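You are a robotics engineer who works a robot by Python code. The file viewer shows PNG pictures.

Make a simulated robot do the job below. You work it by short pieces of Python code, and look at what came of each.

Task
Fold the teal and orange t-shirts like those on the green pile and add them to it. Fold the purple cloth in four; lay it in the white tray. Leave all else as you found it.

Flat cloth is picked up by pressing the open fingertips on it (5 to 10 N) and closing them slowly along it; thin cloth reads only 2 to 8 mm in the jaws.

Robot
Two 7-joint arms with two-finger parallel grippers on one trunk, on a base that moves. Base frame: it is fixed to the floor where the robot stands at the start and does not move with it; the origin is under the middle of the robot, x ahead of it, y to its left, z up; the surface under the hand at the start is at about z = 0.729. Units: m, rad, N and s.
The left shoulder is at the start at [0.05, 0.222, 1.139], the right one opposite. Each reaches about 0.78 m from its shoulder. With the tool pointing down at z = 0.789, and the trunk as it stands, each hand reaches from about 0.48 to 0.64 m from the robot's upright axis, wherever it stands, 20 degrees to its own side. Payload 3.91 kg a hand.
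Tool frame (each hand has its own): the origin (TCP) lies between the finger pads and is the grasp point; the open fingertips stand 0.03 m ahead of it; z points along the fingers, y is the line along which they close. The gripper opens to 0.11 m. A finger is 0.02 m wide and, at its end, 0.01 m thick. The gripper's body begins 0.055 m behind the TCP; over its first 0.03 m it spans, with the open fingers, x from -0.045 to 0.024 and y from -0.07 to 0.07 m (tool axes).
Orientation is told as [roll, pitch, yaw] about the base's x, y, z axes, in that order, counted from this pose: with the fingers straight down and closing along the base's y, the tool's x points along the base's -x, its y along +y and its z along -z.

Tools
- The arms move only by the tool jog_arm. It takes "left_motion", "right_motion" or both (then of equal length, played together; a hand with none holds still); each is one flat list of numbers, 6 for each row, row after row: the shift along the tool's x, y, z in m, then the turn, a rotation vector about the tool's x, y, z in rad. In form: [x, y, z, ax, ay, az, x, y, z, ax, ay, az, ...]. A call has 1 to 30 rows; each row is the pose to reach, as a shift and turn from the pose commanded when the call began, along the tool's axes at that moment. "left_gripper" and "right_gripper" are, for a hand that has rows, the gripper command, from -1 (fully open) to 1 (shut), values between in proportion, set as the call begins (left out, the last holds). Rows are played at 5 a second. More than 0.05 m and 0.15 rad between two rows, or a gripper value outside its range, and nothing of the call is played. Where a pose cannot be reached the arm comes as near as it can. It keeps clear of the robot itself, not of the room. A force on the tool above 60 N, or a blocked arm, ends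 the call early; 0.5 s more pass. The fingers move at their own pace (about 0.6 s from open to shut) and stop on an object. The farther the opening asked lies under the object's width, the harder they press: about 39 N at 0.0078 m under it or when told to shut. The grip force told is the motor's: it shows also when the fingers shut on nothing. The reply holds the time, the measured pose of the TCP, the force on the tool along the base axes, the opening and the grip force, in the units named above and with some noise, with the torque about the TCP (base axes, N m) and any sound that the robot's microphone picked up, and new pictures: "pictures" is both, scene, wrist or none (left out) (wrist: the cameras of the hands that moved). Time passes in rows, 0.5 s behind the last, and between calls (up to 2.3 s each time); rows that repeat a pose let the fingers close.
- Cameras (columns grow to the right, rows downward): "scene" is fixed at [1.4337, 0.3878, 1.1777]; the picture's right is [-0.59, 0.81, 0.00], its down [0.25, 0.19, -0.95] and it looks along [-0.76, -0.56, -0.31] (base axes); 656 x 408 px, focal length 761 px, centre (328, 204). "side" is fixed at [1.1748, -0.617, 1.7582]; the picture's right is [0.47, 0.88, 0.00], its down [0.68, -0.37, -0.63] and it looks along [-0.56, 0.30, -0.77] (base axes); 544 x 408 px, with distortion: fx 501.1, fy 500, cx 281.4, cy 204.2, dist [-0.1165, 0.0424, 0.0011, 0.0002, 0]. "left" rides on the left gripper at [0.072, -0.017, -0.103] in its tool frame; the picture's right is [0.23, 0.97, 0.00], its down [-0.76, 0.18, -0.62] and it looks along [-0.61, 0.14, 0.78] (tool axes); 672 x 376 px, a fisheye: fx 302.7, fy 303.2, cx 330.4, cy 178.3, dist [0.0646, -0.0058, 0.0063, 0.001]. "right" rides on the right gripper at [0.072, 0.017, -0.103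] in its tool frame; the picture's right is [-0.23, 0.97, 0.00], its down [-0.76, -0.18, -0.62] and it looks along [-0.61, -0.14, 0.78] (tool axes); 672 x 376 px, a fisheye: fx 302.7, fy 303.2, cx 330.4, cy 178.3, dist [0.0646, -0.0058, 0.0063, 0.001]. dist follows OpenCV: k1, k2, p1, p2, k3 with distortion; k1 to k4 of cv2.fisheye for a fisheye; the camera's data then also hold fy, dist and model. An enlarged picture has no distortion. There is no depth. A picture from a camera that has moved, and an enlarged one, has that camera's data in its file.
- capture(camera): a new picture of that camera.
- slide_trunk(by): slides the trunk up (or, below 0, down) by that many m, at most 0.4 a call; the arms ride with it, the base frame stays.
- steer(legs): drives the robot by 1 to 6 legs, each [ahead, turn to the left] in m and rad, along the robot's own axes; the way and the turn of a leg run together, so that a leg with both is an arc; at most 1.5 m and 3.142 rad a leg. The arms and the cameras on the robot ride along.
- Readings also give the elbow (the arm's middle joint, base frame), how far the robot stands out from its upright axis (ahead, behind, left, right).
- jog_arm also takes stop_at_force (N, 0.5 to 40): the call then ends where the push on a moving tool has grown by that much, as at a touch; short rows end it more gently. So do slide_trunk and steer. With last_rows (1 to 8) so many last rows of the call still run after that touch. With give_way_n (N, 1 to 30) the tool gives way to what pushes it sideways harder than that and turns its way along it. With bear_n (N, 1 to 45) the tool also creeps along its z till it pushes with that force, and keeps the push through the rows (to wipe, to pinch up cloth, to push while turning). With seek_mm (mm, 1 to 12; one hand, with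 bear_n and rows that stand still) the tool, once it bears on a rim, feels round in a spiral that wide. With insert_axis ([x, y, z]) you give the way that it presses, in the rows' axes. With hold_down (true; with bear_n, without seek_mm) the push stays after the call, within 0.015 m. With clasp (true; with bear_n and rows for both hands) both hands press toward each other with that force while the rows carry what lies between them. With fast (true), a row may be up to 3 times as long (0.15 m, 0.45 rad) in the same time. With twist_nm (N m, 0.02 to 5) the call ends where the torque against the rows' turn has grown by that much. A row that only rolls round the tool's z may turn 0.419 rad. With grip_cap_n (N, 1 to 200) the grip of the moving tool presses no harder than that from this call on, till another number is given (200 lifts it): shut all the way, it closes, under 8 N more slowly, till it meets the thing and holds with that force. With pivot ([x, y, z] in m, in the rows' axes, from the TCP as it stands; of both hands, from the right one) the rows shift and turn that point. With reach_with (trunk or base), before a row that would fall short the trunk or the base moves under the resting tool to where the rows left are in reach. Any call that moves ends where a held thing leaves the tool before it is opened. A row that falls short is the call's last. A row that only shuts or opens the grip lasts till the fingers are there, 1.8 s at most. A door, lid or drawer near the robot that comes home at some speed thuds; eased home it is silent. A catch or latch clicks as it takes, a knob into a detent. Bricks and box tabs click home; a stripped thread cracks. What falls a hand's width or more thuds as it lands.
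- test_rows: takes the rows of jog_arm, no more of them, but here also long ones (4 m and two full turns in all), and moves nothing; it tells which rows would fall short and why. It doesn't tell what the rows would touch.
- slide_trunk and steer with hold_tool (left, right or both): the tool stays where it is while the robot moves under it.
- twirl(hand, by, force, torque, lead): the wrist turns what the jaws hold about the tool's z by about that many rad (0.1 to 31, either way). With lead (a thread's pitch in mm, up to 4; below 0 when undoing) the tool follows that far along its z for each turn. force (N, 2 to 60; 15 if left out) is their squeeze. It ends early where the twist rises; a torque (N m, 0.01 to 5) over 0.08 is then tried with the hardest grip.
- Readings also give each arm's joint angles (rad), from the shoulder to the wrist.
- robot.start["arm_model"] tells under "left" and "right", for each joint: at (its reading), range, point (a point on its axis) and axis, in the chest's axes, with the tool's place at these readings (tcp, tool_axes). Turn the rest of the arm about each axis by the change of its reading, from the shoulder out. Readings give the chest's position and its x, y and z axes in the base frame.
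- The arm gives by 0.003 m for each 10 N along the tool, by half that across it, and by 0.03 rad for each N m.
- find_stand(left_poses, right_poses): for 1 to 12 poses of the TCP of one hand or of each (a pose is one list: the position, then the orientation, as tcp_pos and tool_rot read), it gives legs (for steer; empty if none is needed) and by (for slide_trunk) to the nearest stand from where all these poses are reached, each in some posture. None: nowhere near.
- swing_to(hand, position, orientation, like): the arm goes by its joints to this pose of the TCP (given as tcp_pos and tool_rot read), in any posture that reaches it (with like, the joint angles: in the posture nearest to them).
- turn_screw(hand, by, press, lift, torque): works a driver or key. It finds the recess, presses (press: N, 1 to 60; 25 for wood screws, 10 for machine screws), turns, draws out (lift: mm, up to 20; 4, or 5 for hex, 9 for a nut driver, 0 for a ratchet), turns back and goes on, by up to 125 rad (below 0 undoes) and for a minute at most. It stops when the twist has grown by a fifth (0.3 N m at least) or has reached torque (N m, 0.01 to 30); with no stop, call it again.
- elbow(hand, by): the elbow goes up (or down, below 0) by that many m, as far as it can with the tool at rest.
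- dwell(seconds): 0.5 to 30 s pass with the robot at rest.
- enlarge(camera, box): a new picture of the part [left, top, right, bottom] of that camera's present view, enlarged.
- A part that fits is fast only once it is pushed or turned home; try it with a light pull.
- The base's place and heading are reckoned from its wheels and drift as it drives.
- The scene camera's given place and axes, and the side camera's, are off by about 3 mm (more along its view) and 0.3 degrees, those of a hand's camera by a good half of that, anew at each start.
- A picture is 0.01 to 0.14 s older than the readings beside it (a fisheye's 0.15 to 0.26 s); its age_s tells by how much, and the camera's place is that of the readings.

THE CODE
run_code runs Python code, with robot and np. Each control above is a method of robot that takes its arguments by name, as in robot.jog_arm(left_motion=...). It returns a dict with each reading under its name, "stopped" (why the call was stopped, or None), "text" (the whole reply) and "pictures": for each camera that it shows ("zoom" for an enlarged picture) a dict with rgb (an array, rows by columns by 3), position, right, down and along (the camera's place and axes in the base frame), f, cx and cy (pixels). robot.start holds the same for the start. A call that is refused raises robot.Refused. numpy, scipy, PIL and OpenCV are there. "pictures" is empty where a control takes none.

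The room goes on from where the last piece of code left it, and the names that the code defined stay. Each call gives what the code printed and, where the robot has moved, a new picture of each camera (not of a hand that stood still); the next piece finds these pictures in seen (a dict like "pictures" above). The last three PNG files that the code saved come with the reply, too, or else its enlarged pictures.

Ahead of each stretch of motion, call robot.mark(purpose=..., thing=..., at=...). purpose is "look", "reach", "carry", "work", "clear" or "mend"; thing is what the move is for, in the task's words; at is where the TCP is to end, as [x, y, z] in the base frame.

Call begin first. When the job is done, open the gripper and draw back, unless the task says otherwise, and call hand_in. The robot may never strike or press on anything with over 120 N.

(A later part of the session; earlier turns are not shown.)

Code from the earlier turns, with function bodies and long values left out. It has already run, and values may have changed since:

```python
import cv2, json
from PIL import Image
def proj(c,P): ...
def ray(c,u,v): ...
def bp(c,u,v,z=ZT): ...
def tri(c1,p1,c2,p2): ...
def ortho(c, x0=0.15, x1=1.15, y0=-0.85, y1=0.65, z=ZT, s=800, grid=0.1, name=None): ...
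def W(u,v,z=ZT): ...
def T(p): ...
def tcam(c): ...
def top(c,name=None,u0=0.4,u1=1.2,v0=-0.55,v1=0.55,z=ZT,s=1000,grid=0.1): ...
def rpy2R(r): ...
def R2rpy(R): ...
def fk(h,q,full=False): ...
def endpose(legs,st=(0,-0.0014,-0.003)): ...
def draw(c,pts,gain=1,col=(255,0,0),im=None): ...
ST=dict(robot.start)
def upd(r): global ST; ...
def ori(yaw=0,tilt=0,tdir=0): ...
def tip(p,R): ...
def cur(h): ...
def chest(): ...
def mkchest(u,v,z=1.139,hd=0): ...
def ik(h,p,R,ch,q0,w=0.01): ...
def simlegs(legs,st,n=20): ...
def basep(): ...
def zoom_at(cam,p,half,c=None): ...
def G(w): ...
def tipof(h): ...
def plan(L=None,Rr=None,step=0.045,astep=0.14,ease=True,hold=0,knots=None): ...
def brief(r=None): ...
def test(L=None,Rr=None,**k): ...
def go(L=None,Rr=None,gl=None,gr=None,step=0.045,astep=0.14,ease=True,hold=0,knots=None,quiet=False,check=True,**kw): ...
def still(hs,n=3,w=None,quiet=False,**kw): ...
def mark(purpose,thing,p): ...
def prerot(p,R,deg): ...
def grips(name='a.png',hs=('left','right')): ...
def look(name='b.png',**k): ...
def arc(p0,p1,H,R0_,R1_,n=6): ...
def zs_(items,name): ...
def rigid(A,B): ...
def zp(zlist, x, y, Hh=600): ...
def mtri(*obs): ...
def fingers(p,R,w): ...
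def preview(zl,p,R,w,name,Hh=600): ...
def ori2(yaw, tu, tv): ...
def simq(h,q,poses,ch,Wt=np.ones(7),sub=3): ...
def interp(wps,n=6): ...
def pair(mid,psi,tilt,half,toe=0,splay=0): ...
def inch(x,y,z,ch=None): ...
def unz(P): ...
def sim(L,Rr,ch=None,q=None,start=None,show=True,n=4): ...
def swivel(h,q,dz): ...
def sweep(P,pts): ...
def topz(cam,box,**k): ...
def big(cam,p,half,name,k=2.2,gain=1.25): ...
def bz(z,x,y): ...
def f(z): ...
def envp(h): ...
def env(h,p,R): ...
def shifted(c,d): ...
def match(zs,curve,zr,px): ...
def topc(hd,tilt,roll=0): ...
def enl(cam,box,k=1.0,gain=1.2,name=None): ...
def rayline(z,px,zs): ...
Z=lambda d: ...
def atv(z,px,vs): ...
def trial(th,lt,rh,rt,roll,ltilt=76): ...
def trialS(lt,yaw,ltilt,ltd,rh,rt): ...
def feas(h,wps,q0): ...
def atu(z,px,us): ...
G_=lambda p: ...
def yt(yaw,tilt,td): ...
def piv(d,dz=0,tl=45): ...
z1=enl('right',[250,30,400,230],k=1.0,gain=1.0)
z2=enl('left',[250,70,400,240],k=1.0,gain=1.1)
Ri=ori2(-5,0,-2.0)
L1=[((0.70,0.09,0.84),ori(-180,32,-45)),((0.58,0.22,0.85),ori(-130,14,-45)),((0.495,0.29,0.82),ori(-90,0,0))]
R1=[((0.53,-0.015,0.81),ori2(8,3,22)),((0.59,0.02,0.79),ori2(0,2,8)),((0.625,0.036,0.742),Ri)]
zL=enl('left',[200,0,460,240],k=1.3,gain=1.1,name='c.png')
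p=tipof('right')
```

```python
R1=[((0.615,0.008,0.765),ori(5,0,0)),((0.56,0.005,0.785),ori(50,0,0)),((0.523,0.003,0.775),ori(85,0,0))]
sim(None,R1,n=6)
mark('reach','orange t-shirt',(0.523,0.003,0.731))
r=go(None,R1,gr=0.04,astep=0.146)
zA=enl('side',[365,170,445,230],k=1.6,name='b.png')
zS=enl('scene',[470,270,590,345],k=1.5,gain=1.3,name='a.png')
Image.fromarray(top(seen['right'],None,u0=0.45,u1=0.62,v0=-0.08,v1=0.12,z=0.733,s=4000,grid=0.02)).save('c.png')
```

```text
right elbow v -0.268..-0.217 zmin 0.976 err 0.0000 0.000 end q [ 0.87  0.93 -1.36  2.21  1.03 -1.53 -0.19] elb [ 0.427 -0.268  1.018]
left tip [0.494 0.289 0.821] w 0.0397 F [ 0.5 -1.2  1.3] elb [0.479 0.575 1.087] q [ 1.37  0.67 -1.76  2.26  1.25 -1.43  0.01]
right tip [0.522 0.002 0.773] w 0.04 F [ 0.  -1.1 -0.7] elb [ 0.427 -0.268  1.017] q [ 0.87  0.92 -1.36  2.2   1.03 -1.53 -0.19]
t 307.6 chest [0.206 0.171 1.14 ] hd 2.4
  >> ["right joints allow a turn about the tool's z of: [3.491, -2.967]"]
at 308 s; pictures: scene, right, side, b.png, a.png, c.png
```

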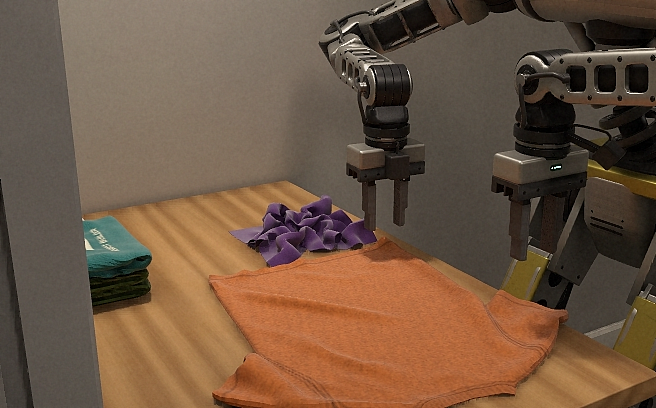

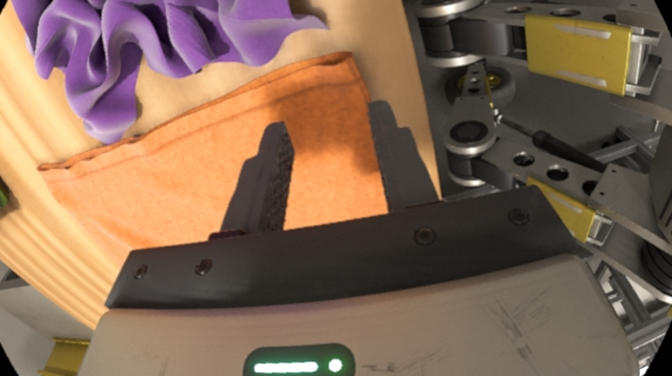

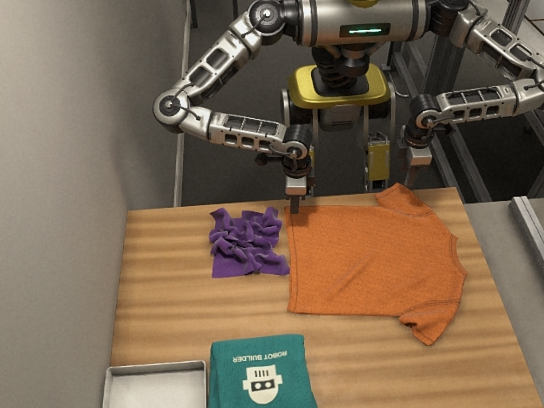

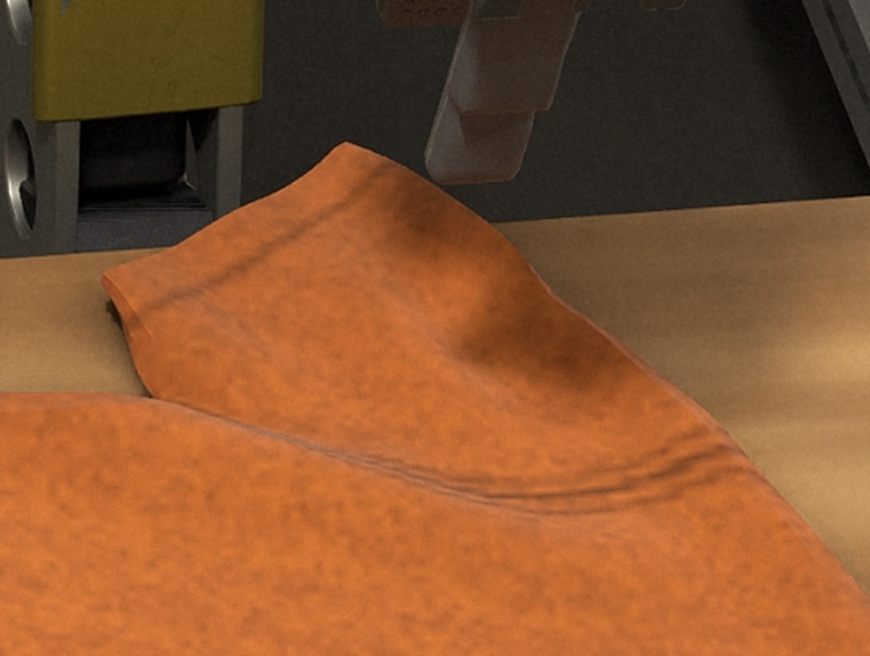

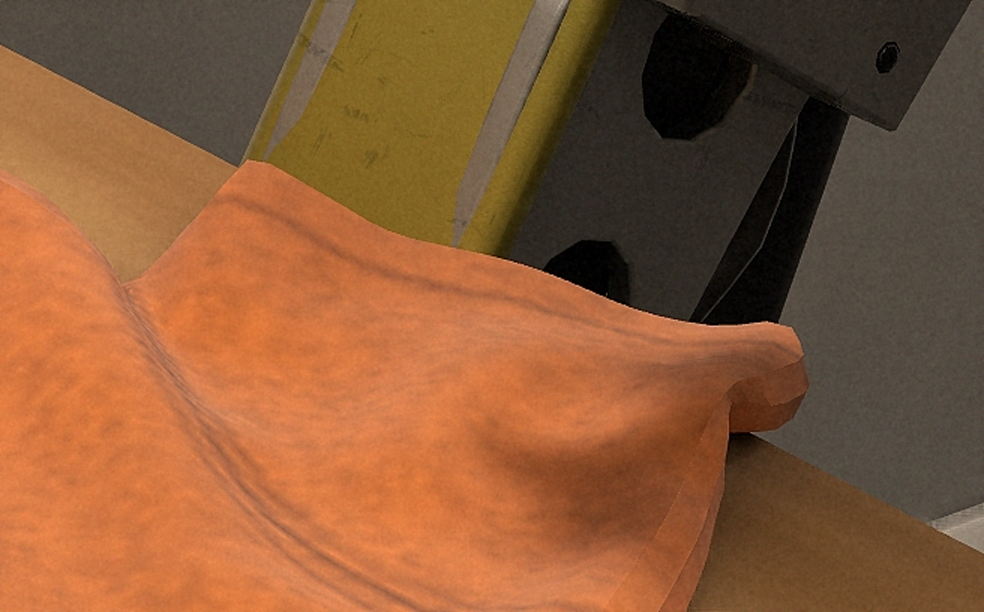

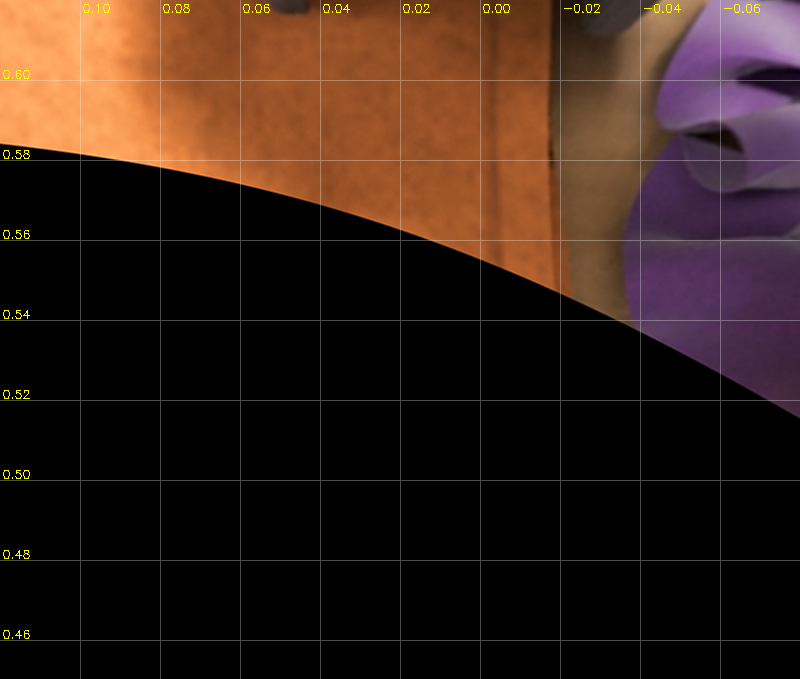

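```python
zA2=shifted(zA,(0.0,0.0085)); zS2=shifted(zS,(0.0,0.0085))
print('cuff up',mtri(bz(zA2,346,143),bz(zS2,785,328),bz(zL,180,232)))
print('cuff low',mtri(bz(zA2,105,274),bz(zS2,252,161),bz(zL,331,552)))
print('armpit',mtri(bz(zA2,153,397),bz(zS2,125,287),bz(zL,460,528)))
zR=enl('right',[270,30,420,200],k=1.0,gain=1.0)
i1=top(zR,None,u0=0.46,u1=0.60,v0=-0.06,v1=0.08,z=0.734,s=4000,grid=0.02)
i2=top(zL,None,u0=0.43,u1=0.57,v0=0.21,v1=0.37,z=0.745,s=4000,grid=0.02)
Image.fromarray(np.hstack([i2,i1])).save('c.png')
look('b.png')
```

```text
cuff up (array([0.433, 0.298, 0.728]), [0.0067, 0.0012, 0.0063])
cuff low (array([0.481, 0.224, 0.739]), [0.0056, 0.0006, 0.0051])
armpit (array([0.515, 0.232, 0.728]), [0.0027, 0.0005, 0.0024])
at 308 s; pictures: c.png, b.png
```

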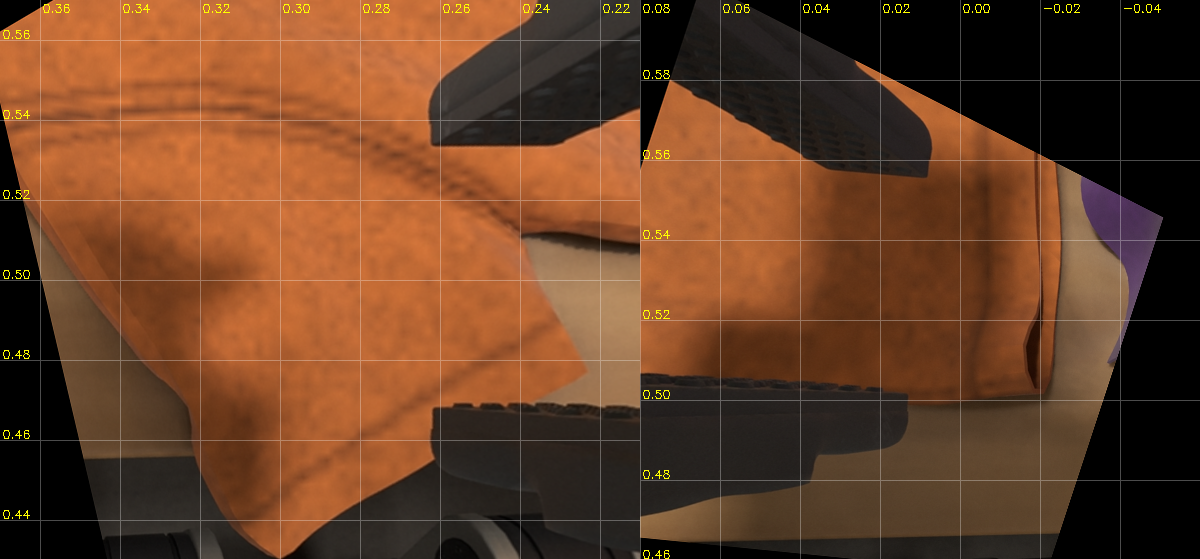

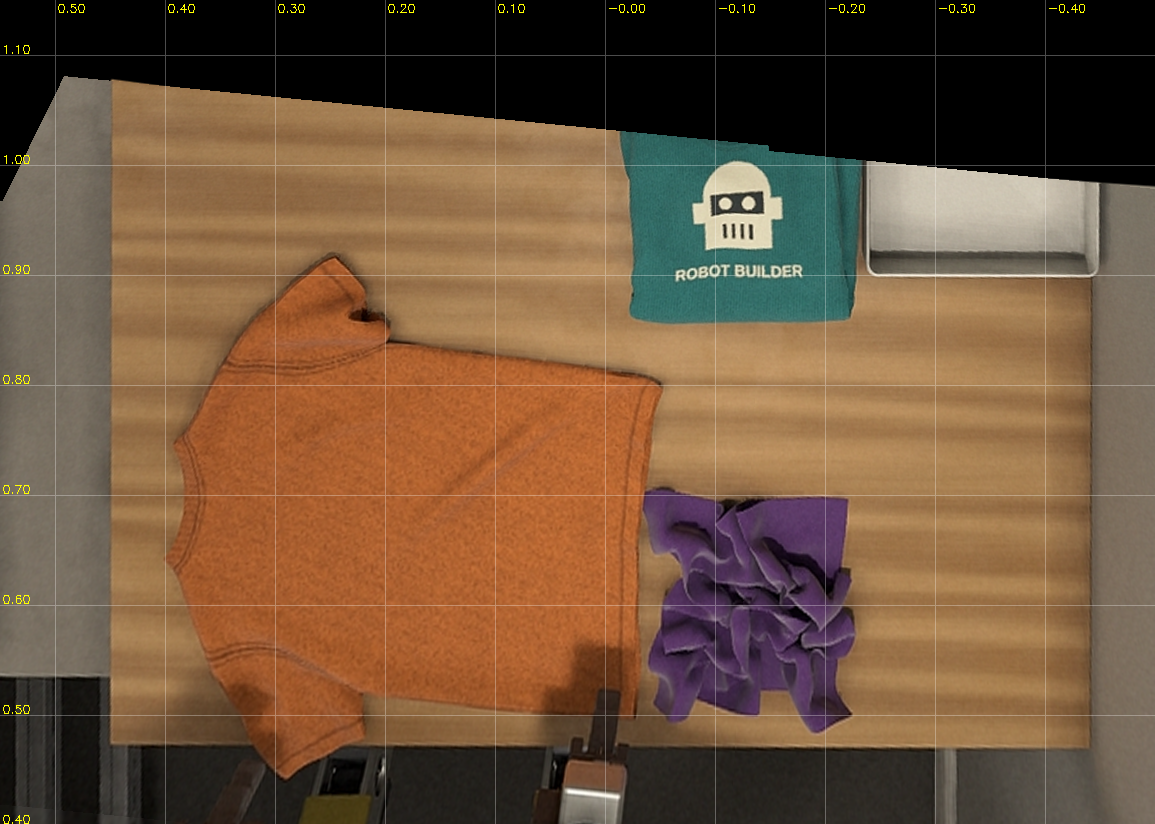

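```python
A=[];B=[]
for a,s,l in [((346,143),(790,335),(180,232)),((105,274),(252,161),(331,552)),((153,397),(125,287),(460,528))]:
    P,e=mtri(bz(zA,*a),bz(zS,*s)); c,p=bz(zL,*l); Q=T(bp(c,p[0],p[1],P[2])); print(P,e,Q.round(3)); A.append(P[:2]);B.append(Q[:2])
cl=robot.capture(camera='left')['pictures']['left']; cr=robot.capture(camera='right')['pictures']['right']
kk=dict(u0=0.42,u1=0.95,v0=-0.25,v1=0.47,z=0.732,s=1300,grid=0.05)
cs=robot.capture(camera='side')['pictures']['side']
def edges(im): 
    m=((im[...,0].astype(int)>1.55*im[...,1].astype(int)-8)&(im[...,0]>90)).astype(np.uint8); return m-cv2.erode(m,np.ones((3,3)))
iS=top(cs,None,**{**kk,'grid':0}); e=edges(iS)
out=[]
for c in (cl,cr):
    im=top(c,None,**kk).copy(); im[e>0]=(0,0,255); out.append(im)
Image.fromarray(np.vstack(out)).save('a.png')
```

```text
[0.439 0.293 0.729] [0.0017, 0.0017] [0.427 0.295 0.729]
[0.486 0.218 0.741] [0.0019, 0.0019] [0.477 0.221 0.741]
[0.518 0.225 0.729] [0.001, 0.001] [0.514 0.23  0.729]
at 308 s; pictures: a.png
```

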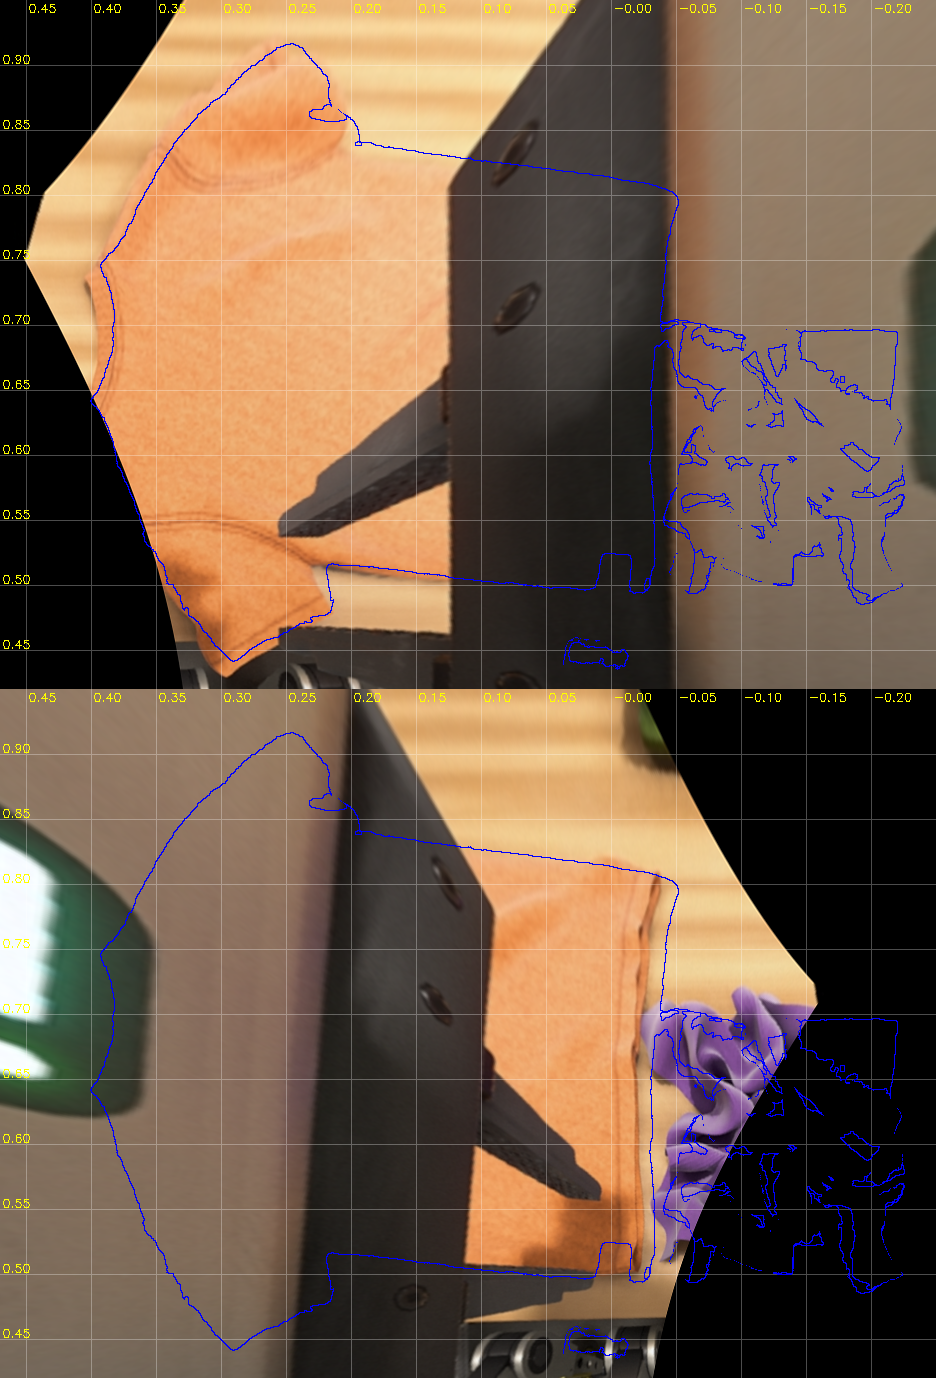

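```python
def O(u,v,z=None):
    r=[u-0.025*v,v+0.025*(u-0.28)]
    return np.array(r if z is None else r+[z])
for tu,tv in [(22,0),(22,15),(18,10),(28,20)]:
    Rc=ori2(-80,tu,tv); print(tu,tv)
    L1=[((0.44,0.30,0.765),Rc),((0.434,0.30,0.725),Rc)]
    sim(L1,None,n=5); test(L1,None)
print(fingers((0.434,0.30,0.725),ori2(-80,22,10),0.045).round(3))
```

```text
22 0
left elbow v 0.564..0.578 zmin 0.997 err 0.0000 0.000 end q [ 1.01  0.62 -2.14  2.38  0.23 -1.54  0.6 ] elb [0.447 0.564 0.997]
{'left': 5} every row is in reach
22 15
left elbow v 0.490..0.565 zmin 0.995 err 0.0000 0.000 end q [ 1.08  0.34 -2.18  2.27  0.5  -1.79  0.68] elb [0.489 0.49  0.995]
{'left': 6} every row is in reach
18 10
left elbow v 0.519..0.569 zmin 1.001 err 0.0000 0.000 end q [ 1.08  0.45 -2.13  2.31  0.51 -1.67  0.62] elb [0.48  0.519 1.001]
{'left': 5} every row is in reach
28 20
left elbow v 0.460..0.562 zmin 0.984 err 0.0000 0.000 end q [ 1.05  0.24 -2.25  2.22  0.47 -1.92  0.74] elb [0.493 0.46  0.984]
{'left': 7} left hand would fall short: row 6, 7 (row 6: the arm would meet the robot's body; short by 0.013 m and 0.017 rad; the last pose is in reach with the trunk moved by -0.1 m; with reach_with the robot looks for a place from which the rows are in reach)
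[[[0.415 0.288 0.715]
  [0.412 0.307 0.717]
  [0.403 0.306 0.713]
  [0.406 0.287 0.711]]

 [[0.456 0.293 0.733]
  [0.453 0.312 0.735]
  [0.462 0.313 0.739]
  [0.465 0.294 0.737]]]
at 308 s; pictures: scene, side
```

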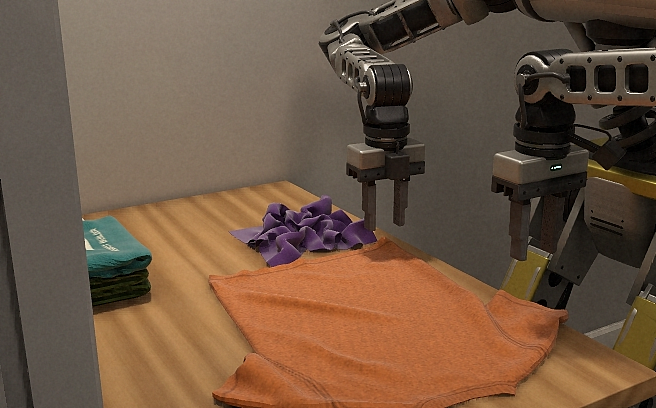

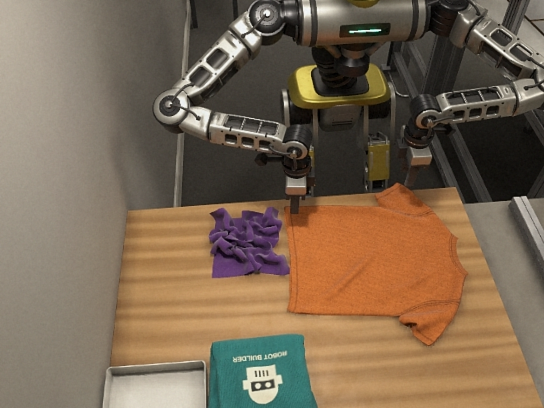

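```python
Rc=ori2(-92,25,0); Rh=ori2(86,0,0)
L1=[((0.455,0.296,0.785),ori2(-91,16,0)),((0.440,0.299,0.75),Rc),((0.443,0.299,0.723),Rc)]
R1=[((0.522,-0.003,0.76),Rh),((0.522,-0.005,0.748),Rh),((0.522,-0.005,0.737),Rh)]
print(fingers(*L1[-1],0.066).round(3))
mark('reach','orange t-shirt',(0.449,0.299,0.728))
r=go(L1,R1,gl=0.066,gr=0.038,step=0.03)
grips('c.png')
zS=enl('scene',[500,250,620,345],k=1.5,gain=1.3,name='a.png')
```

```text
[[[0.413 0.29  0.709]
  [0.413 0.31  0.709]
  [0.404 0.31  0.705]
  [0.404 0.291 0.705]]

 [[0.473 0.288 0.737]
  [0.473 0.308 0.737]
  [0.482 0.307 0.741]
  [0.482 0.288 0.741]]]
left tip [0.443 0.3   0.722] w 0.0657 F [-0.1  1.6 -0.1] elb [0.454 0.557 0.999] q [ 1.03  0.59 -2.19  2.36  0.18 -1.55  0.44]
right tip [ 0.522 -0.005  0.737] w 0.0369 F [-0.4 -1.7 -0.8] elb [ 0.417 -0.269  1.008] q [ 0.8   0.93 -1.4   2.13  0.95 -1.43 -0.25]
t 309.3 chest [0.206 0.171 1.14 ] hd 2.4
  >> ["left joints allow a turn about the tool's z of: [3.84, -0.698]", "right joints allow a turn about the tool's z of: [4.014, -2.967]"]
at 309 s; pictures: scene, right, left, side, c.png, a.png
```

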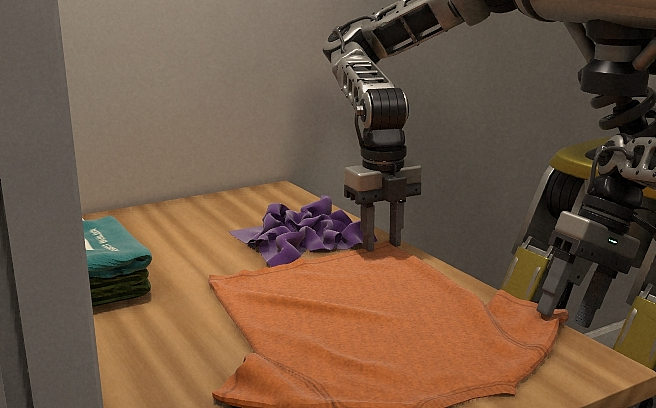

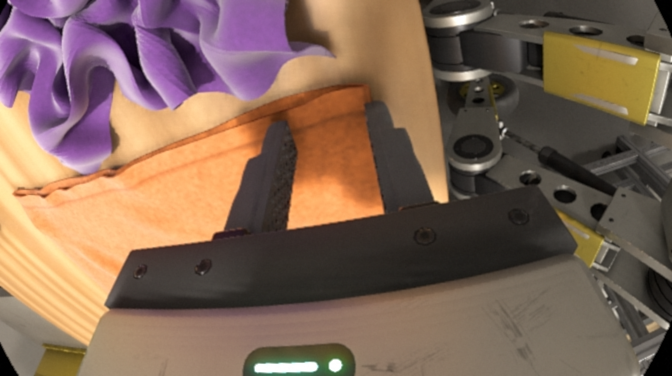

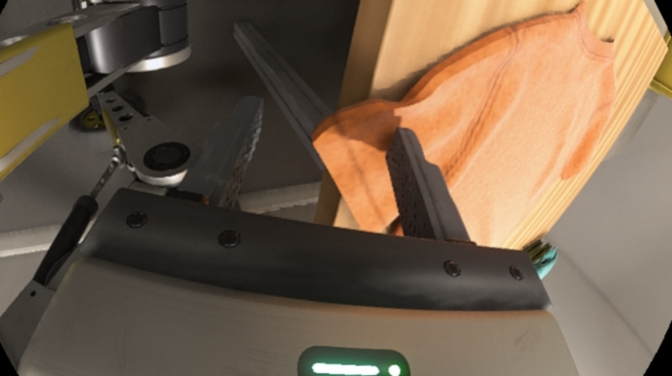

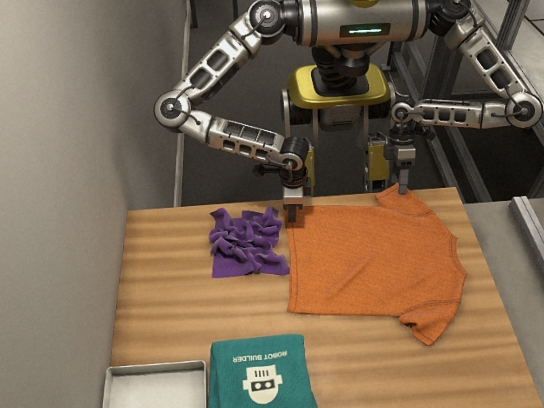

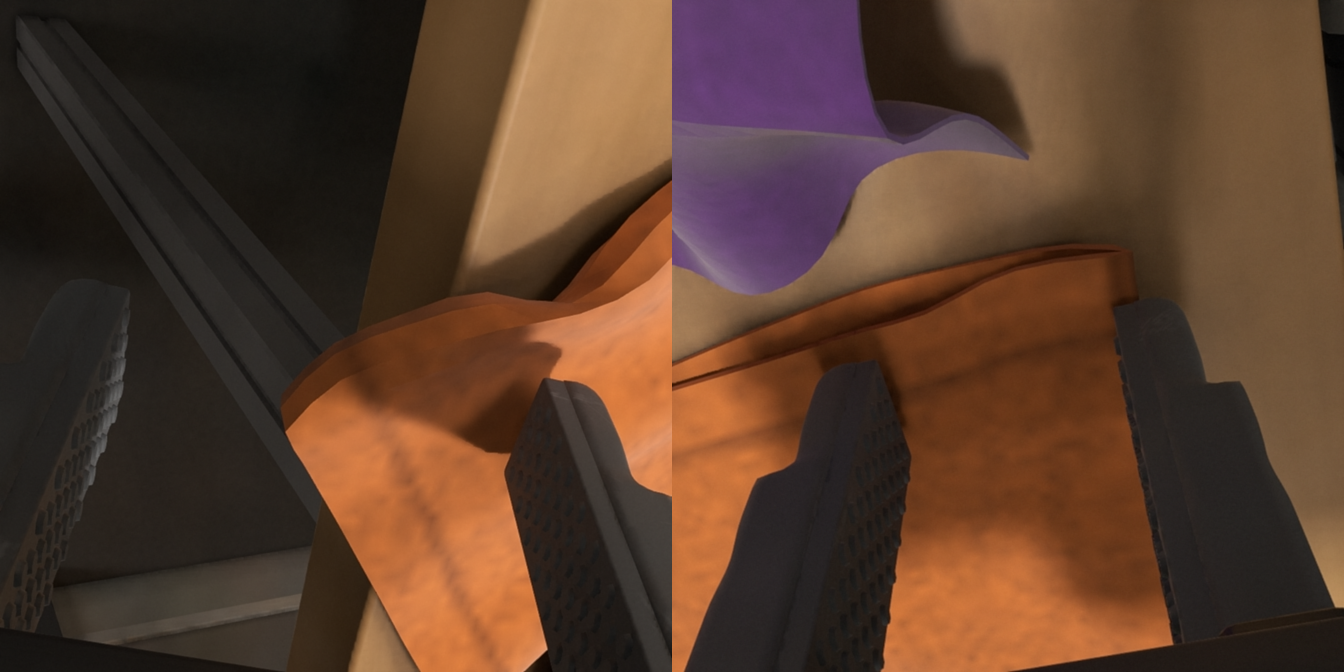

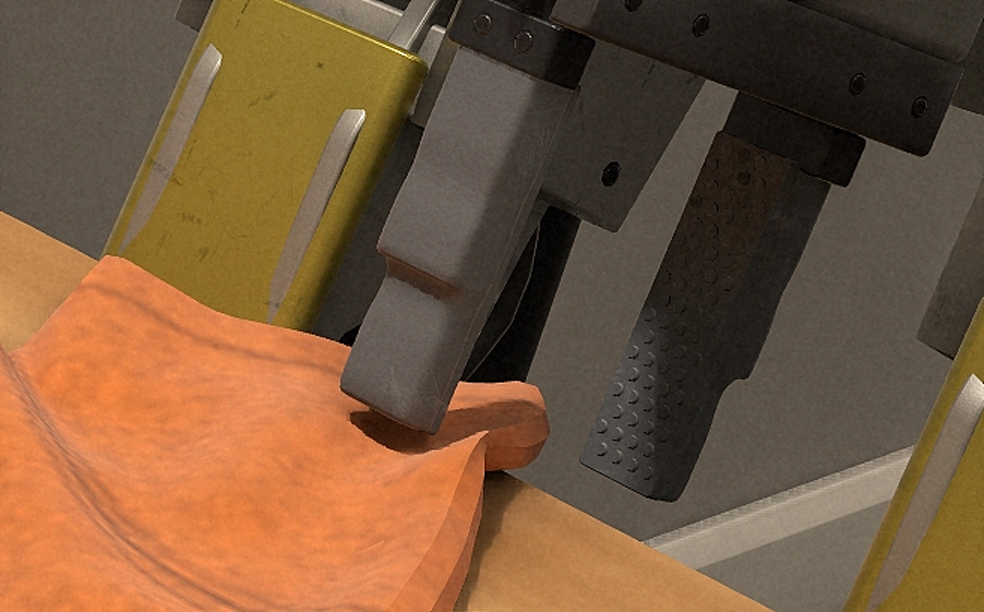

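```python
zL2=enl('left',[280,80,420,200],k=1.3,gain=1.4,name='c.png')
def gp(x,y): return (x/672*200+230,y/672*200+20)
cl=robot.capture(camera='left')['pictures']['left']
print('top corner',mtri(bz(zL,180,232),(cl,gp(287,430))))
print('stitch at fold',mtri(bz(zL,226,190),(cl,gp(345,365))))
print('kink',mtri(bz(zL,368,162),(cl,gp(555,301))))
print(atv({**cl,'k':1},gp(283,405),[0.298,0.303]),atv({**cl,'k':1},gp(325,350),[0.305,0.312]))
```

```text
top corner (array([0.429, 0.298, 0.736]), [0.0005, 0.0005])
stitch at fold (array([0.438, 0.307, 0.733]), [0.0009, 0.0009])
kink (array([0.469, 0.32 , 0.736]), [0.0022, 0.0022])
[[0.431, 0.298, 0.729], [0.427, 0.303, 0.736]] [[0.438, 0.305, 0.726], [0.431, 0.312, 0.738]]
at 309 s; pictures: c.png
```

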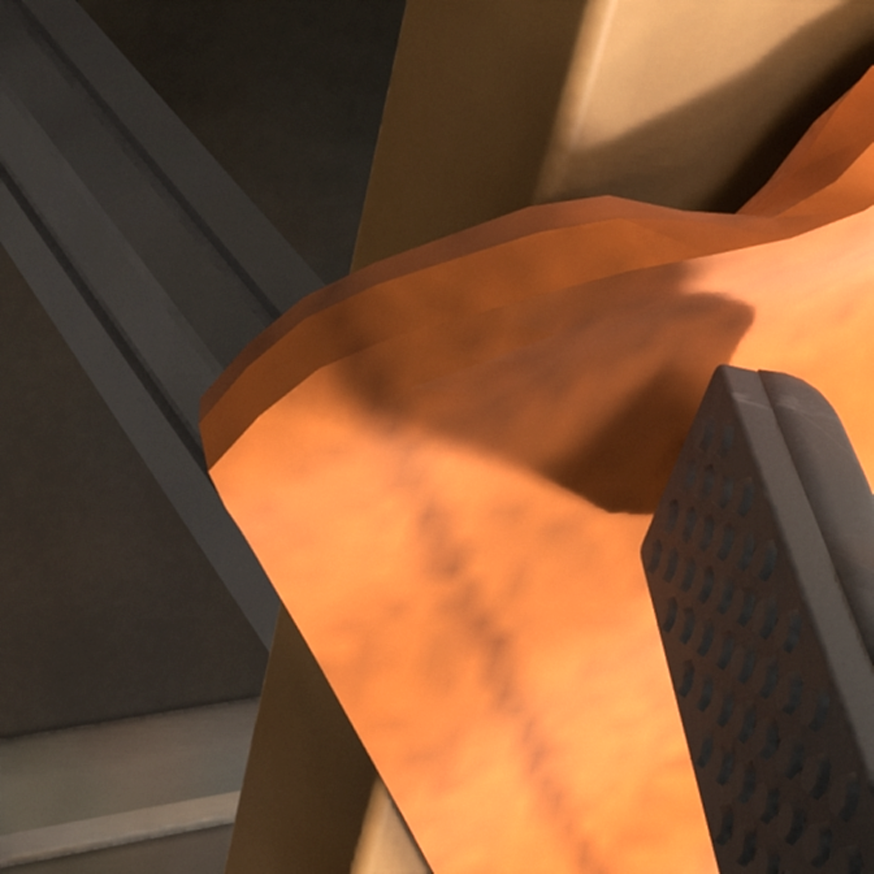

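```python
r=go([((0.450,0.299,0.730),Rc)],[((0.522,-0.005,0.7335),Rh)],gl=0,step=0.0036,ease=False,hold=2,grip_cap_n=35,quiet=True)
r=still(['right'],n=3,bear_n=8,quiet=True); print(tipof('right'),T(ST['right_ft_force']))
p=tipof('right'); p[2]+=0.0005
r=go(None,[(p+[0.016,-0.001,0],None)],gr=0,step=0.0055,ease=False,hold=2,bear_n=8)
grips('c.png')
c=look('b.png')
```

```text
[ 0.522 -0.005  0.731] [-3.118 -3.689 11.9  ]
left tip [0.45  0.298 0.731] w 0.0022 F [ 0.  -0.3 -0.9] elb [0.461 0.557 1.007] q [ 1.08  0.59 -2.18  2.38  0.23 -1.55  0.44]
right tip [ 0.538 -0.006  0.732] w 0.0028 F [-3.5 -1.3  9. ] elb [ 0.422 -0.265  1.005] q [ 0.82  0.91 -1.39  2.07  0.97 -1.42 -0.3 ]
t 312.6 chest [0.206 0.172 1.139] hd 2.4
  >> ["right joints allow a turn about the tool's z of: [4.189, -2.793]"]
at 313 s; pictures: scene, right, left, side, c.png, b.png
```

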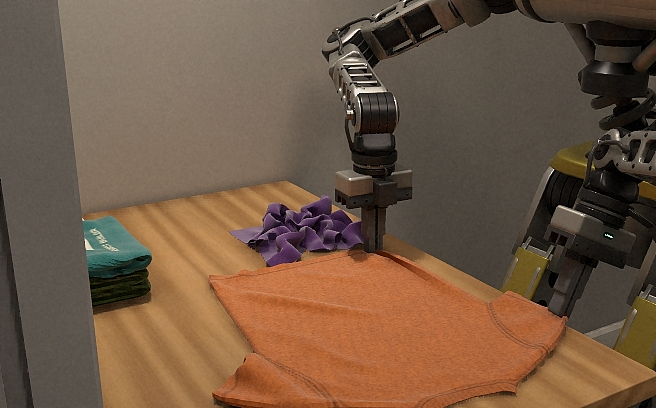

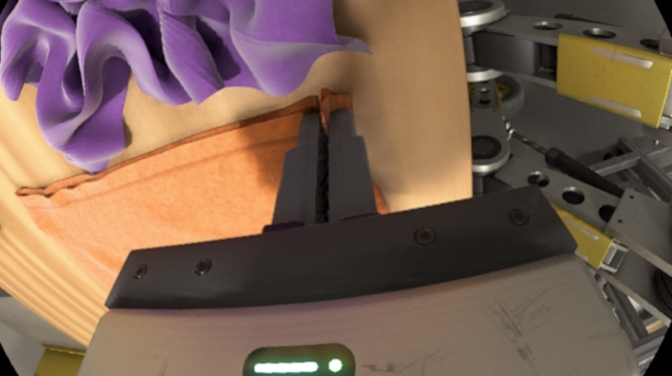

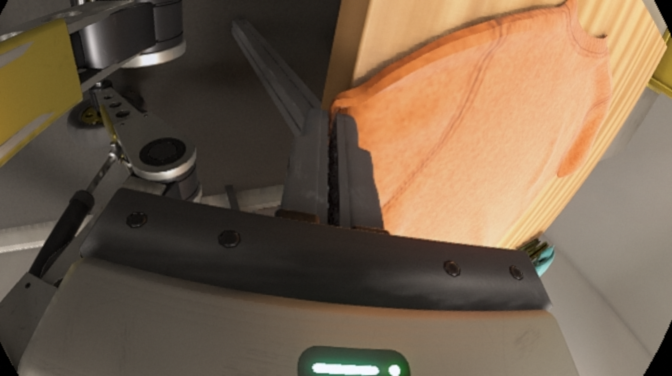

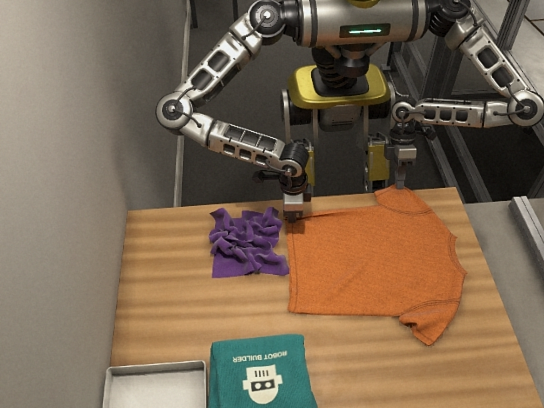

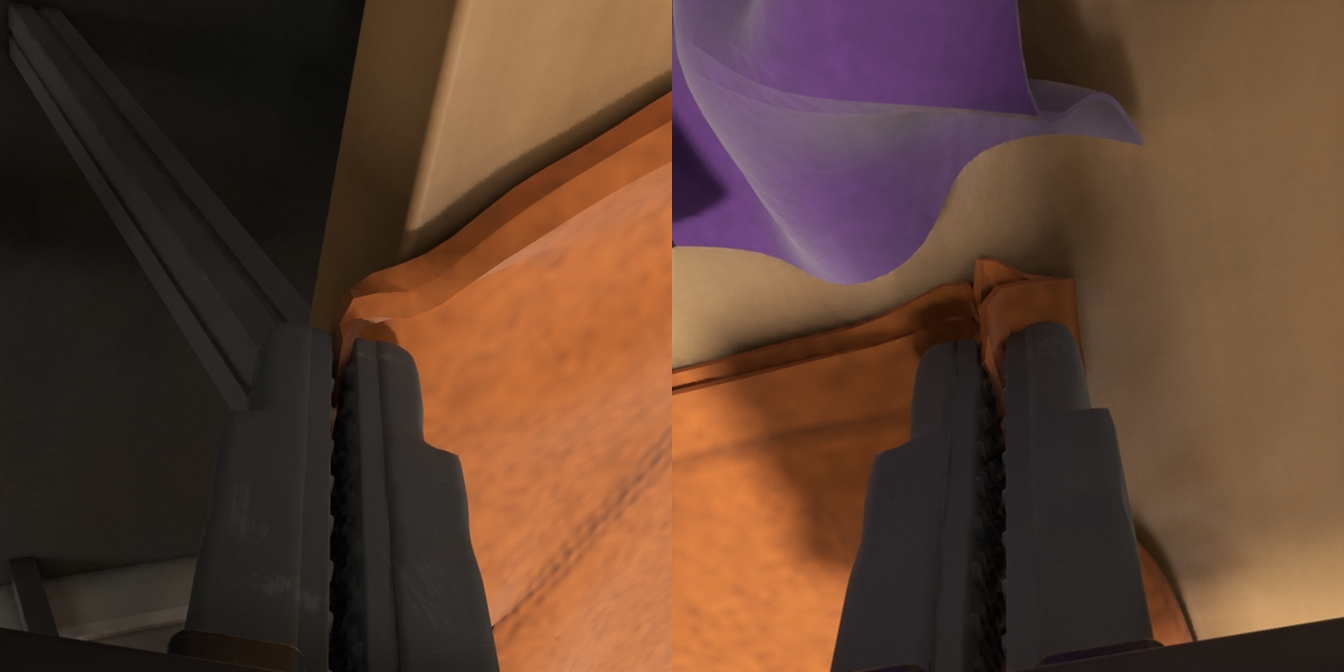

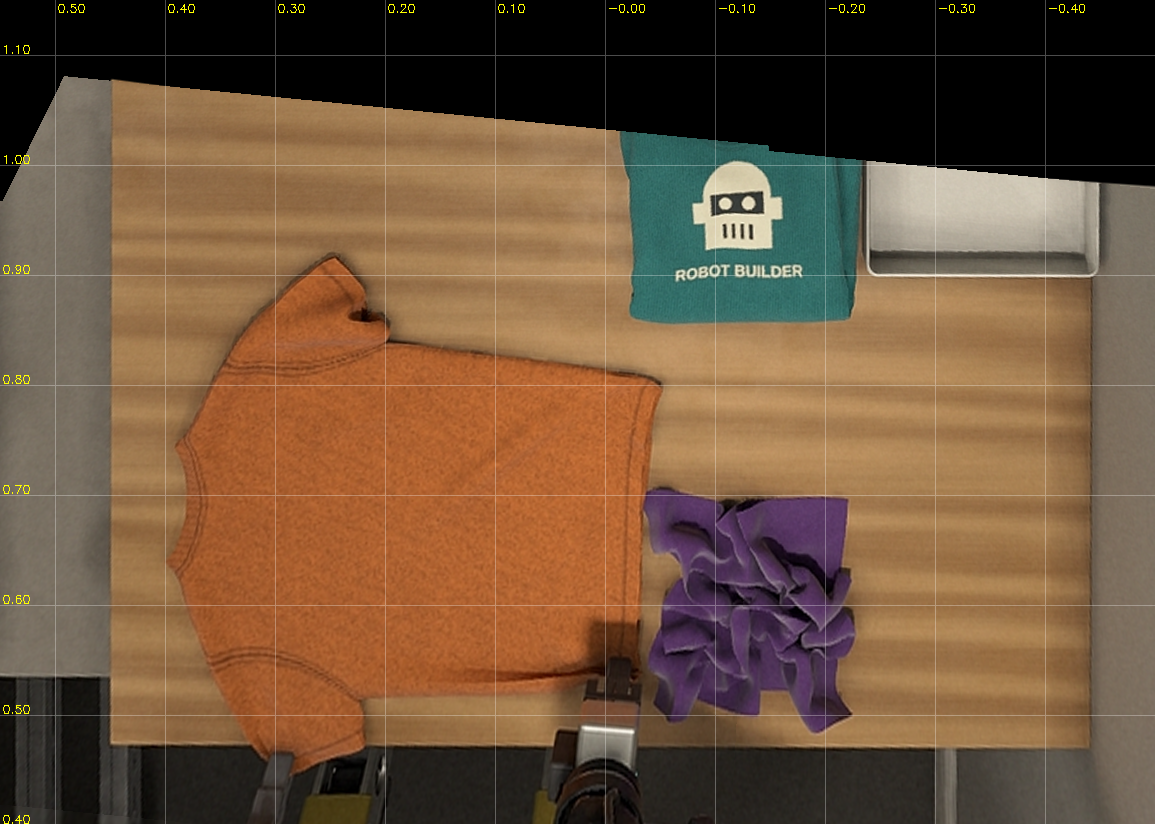

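```python
pl=tipof('left'); pr=tipof('right')
L1=arc(pl,(0.722,0.279,0.744),0.112,cur('left')[1],ori2(-94,-6,0),n=6)
R1=arc(pr,(0.607,-0.010,0.742),0.028,cur('right')[1],ori2(86,-35,0),n=6)
sim(L1,R1,n=3)
mark('work','orange t-shirt',L1[-1][0])
r=go(L1,R1,step=0.036,astep=0.1,hold=1)
c=look('b.png')
zS=enl('scene',[190,180,600,408],k=1.8,gain=1.4,name='a.png')
```

```text
left elbow v 0.446..0.577 zmin 1.022 err 0.0000 0.000 end q [ 1.3   0.19 -1.72  0.93  1.54 -1.33 -0.93] elb [0.528 0.446 1.056]
right elbow v -0.263..-0.165 zmin 1.001 err 0.0000 0.000 end q [ 1.02  0.5  -1.34  1.12  1.52 -1.81 -0.85] elb [ 0.503 -0.165  1.001]
left tip [0.722 0.279 0.744] w 0.0022 F [0.3 0.2 1.6] elb [0.528 0.448 1.055] q [ 1.29  0.2  -1.72  0.95  1.52 -1.32 -0.92]
right tip [ 0.607 -0.01   0.74 ] w 0.0028 F [ 0.5 -0.9  2. ] elb [ 0.503 -0.164  0.999] q [ 1.01  0.5  -1.33  1.11  1.51 -1.82 -0.85]
t 315.7 chest [0.206 0.171 1.139] hd 2.4
  >> ["left joints allow a turn about the tool's z of: [1.92, -3.84]", "right joints allow a turn about the tool's z of: [3.84, -2.094]"]
at 316 s; pictures: scene, right, left, side, b.png, a.png
```

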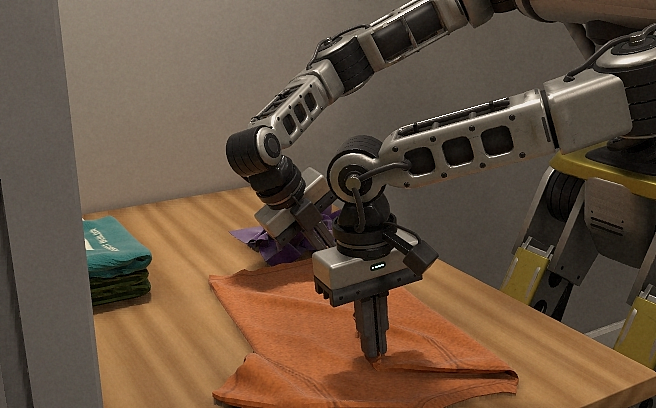

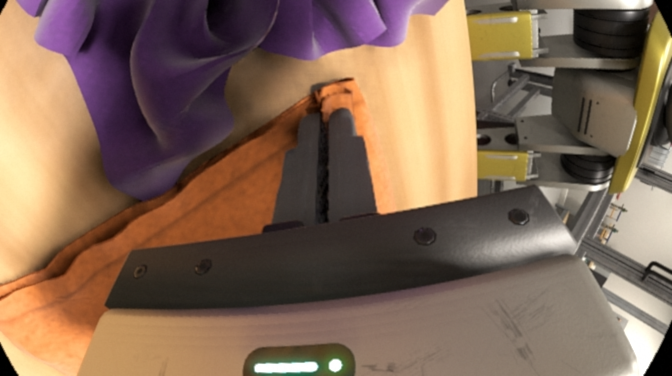

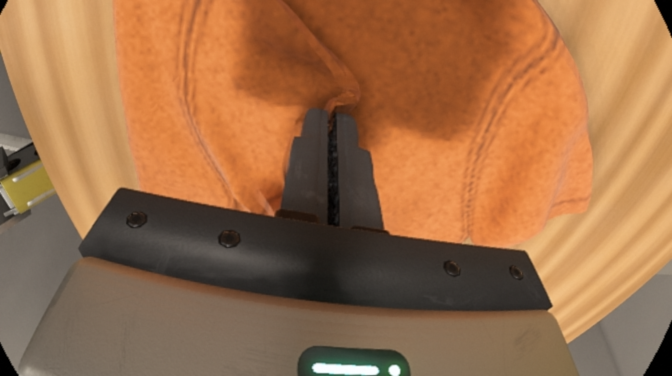

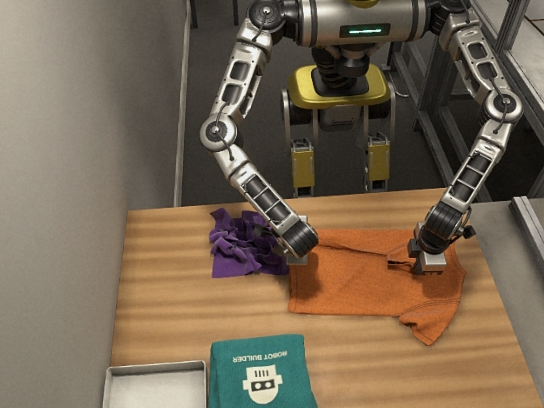

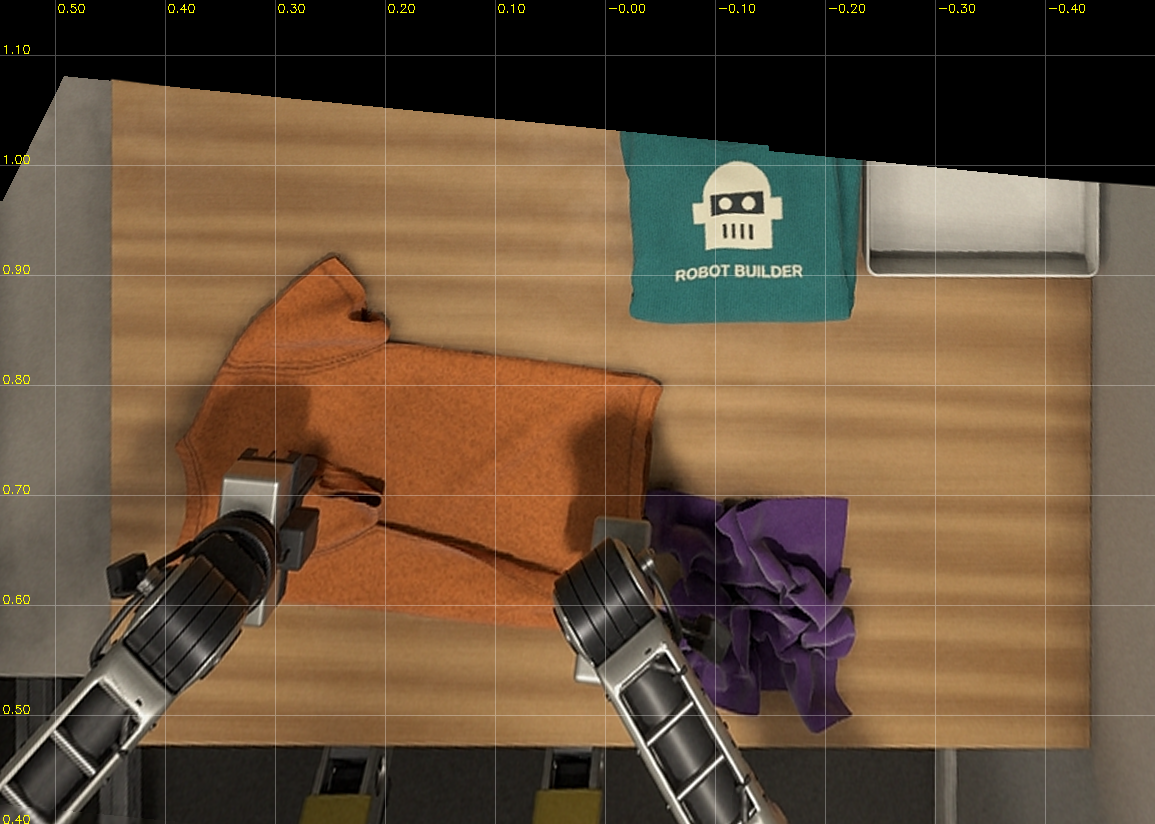

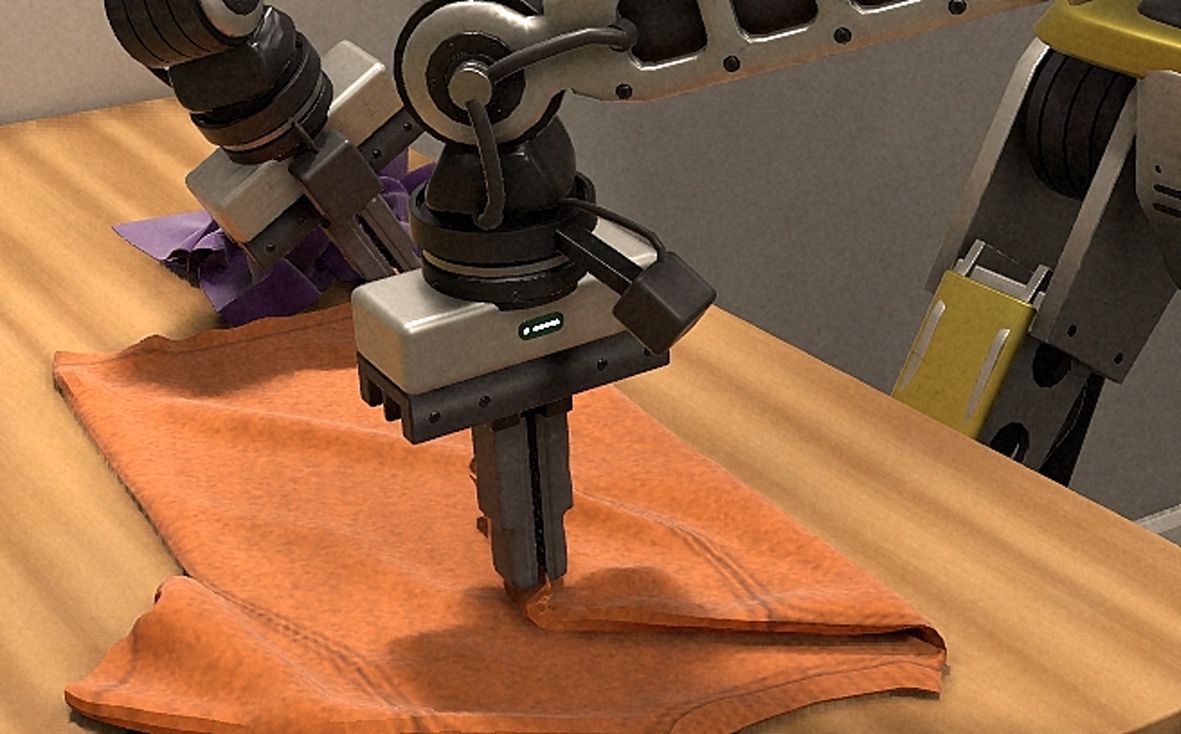

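```python
pl=tipof('left'); pr=tipof('right')
L1=[(pl+[0.002,0,0.001],None),(pl+[0.012,0,0.012],None),(pl+[0.005,0.01,0.045],ori2(-94,-3,0)),((0.66,0.315,0.785),ori2(-94,0,0))]
R1=[(pr+[0.002,0,0.005],None),(pr+[0.018,0,0.018],None),(pr+[0.02,0.004,0.045],ori2(86,-20,0)),((0.60,0.0,0.785),ori2(86,-2,0))]
mark('clear','orange t-shirt',L1[-1][0])
r=go(L1,R1,gl=0.024,gr=0.022,knots=[0,1,2,3,5],step=0.025)
c=look('b.png')
zS=enl('scene',[190,180,600,408],k=1.8,gain=1.4,name='a.png')
grips('c.png')
```

```text
left tip [0.66  0.315 0.786] w 0.0242 F [-0.7 -0.4 -0.3] elb [0.501 0.541 1.086] q [ 1.38  0.54 -1.74  1.57  1.41 -1.3  -0.62]
right tip [ 0.6   -0.     0.784] w 0.0217 F [-1.7 -1.8 -2.1] elb [ 0.458 -0.246  1.025] q [ 0.99  0.82 -1.32  1.91  1.18 -1.54 -0.41]
t 317.8 chest [0.206 0.171 1.139] hd 2.4
  >> ["left joints allow a turn about the tool's z of: [2.269, -3.665]", "right joints allow a turn about the tool's z of: [3.665, -2.618]"]
at 318 s; pictures: scene, right, left, side, b.png, a.png, c.png
```

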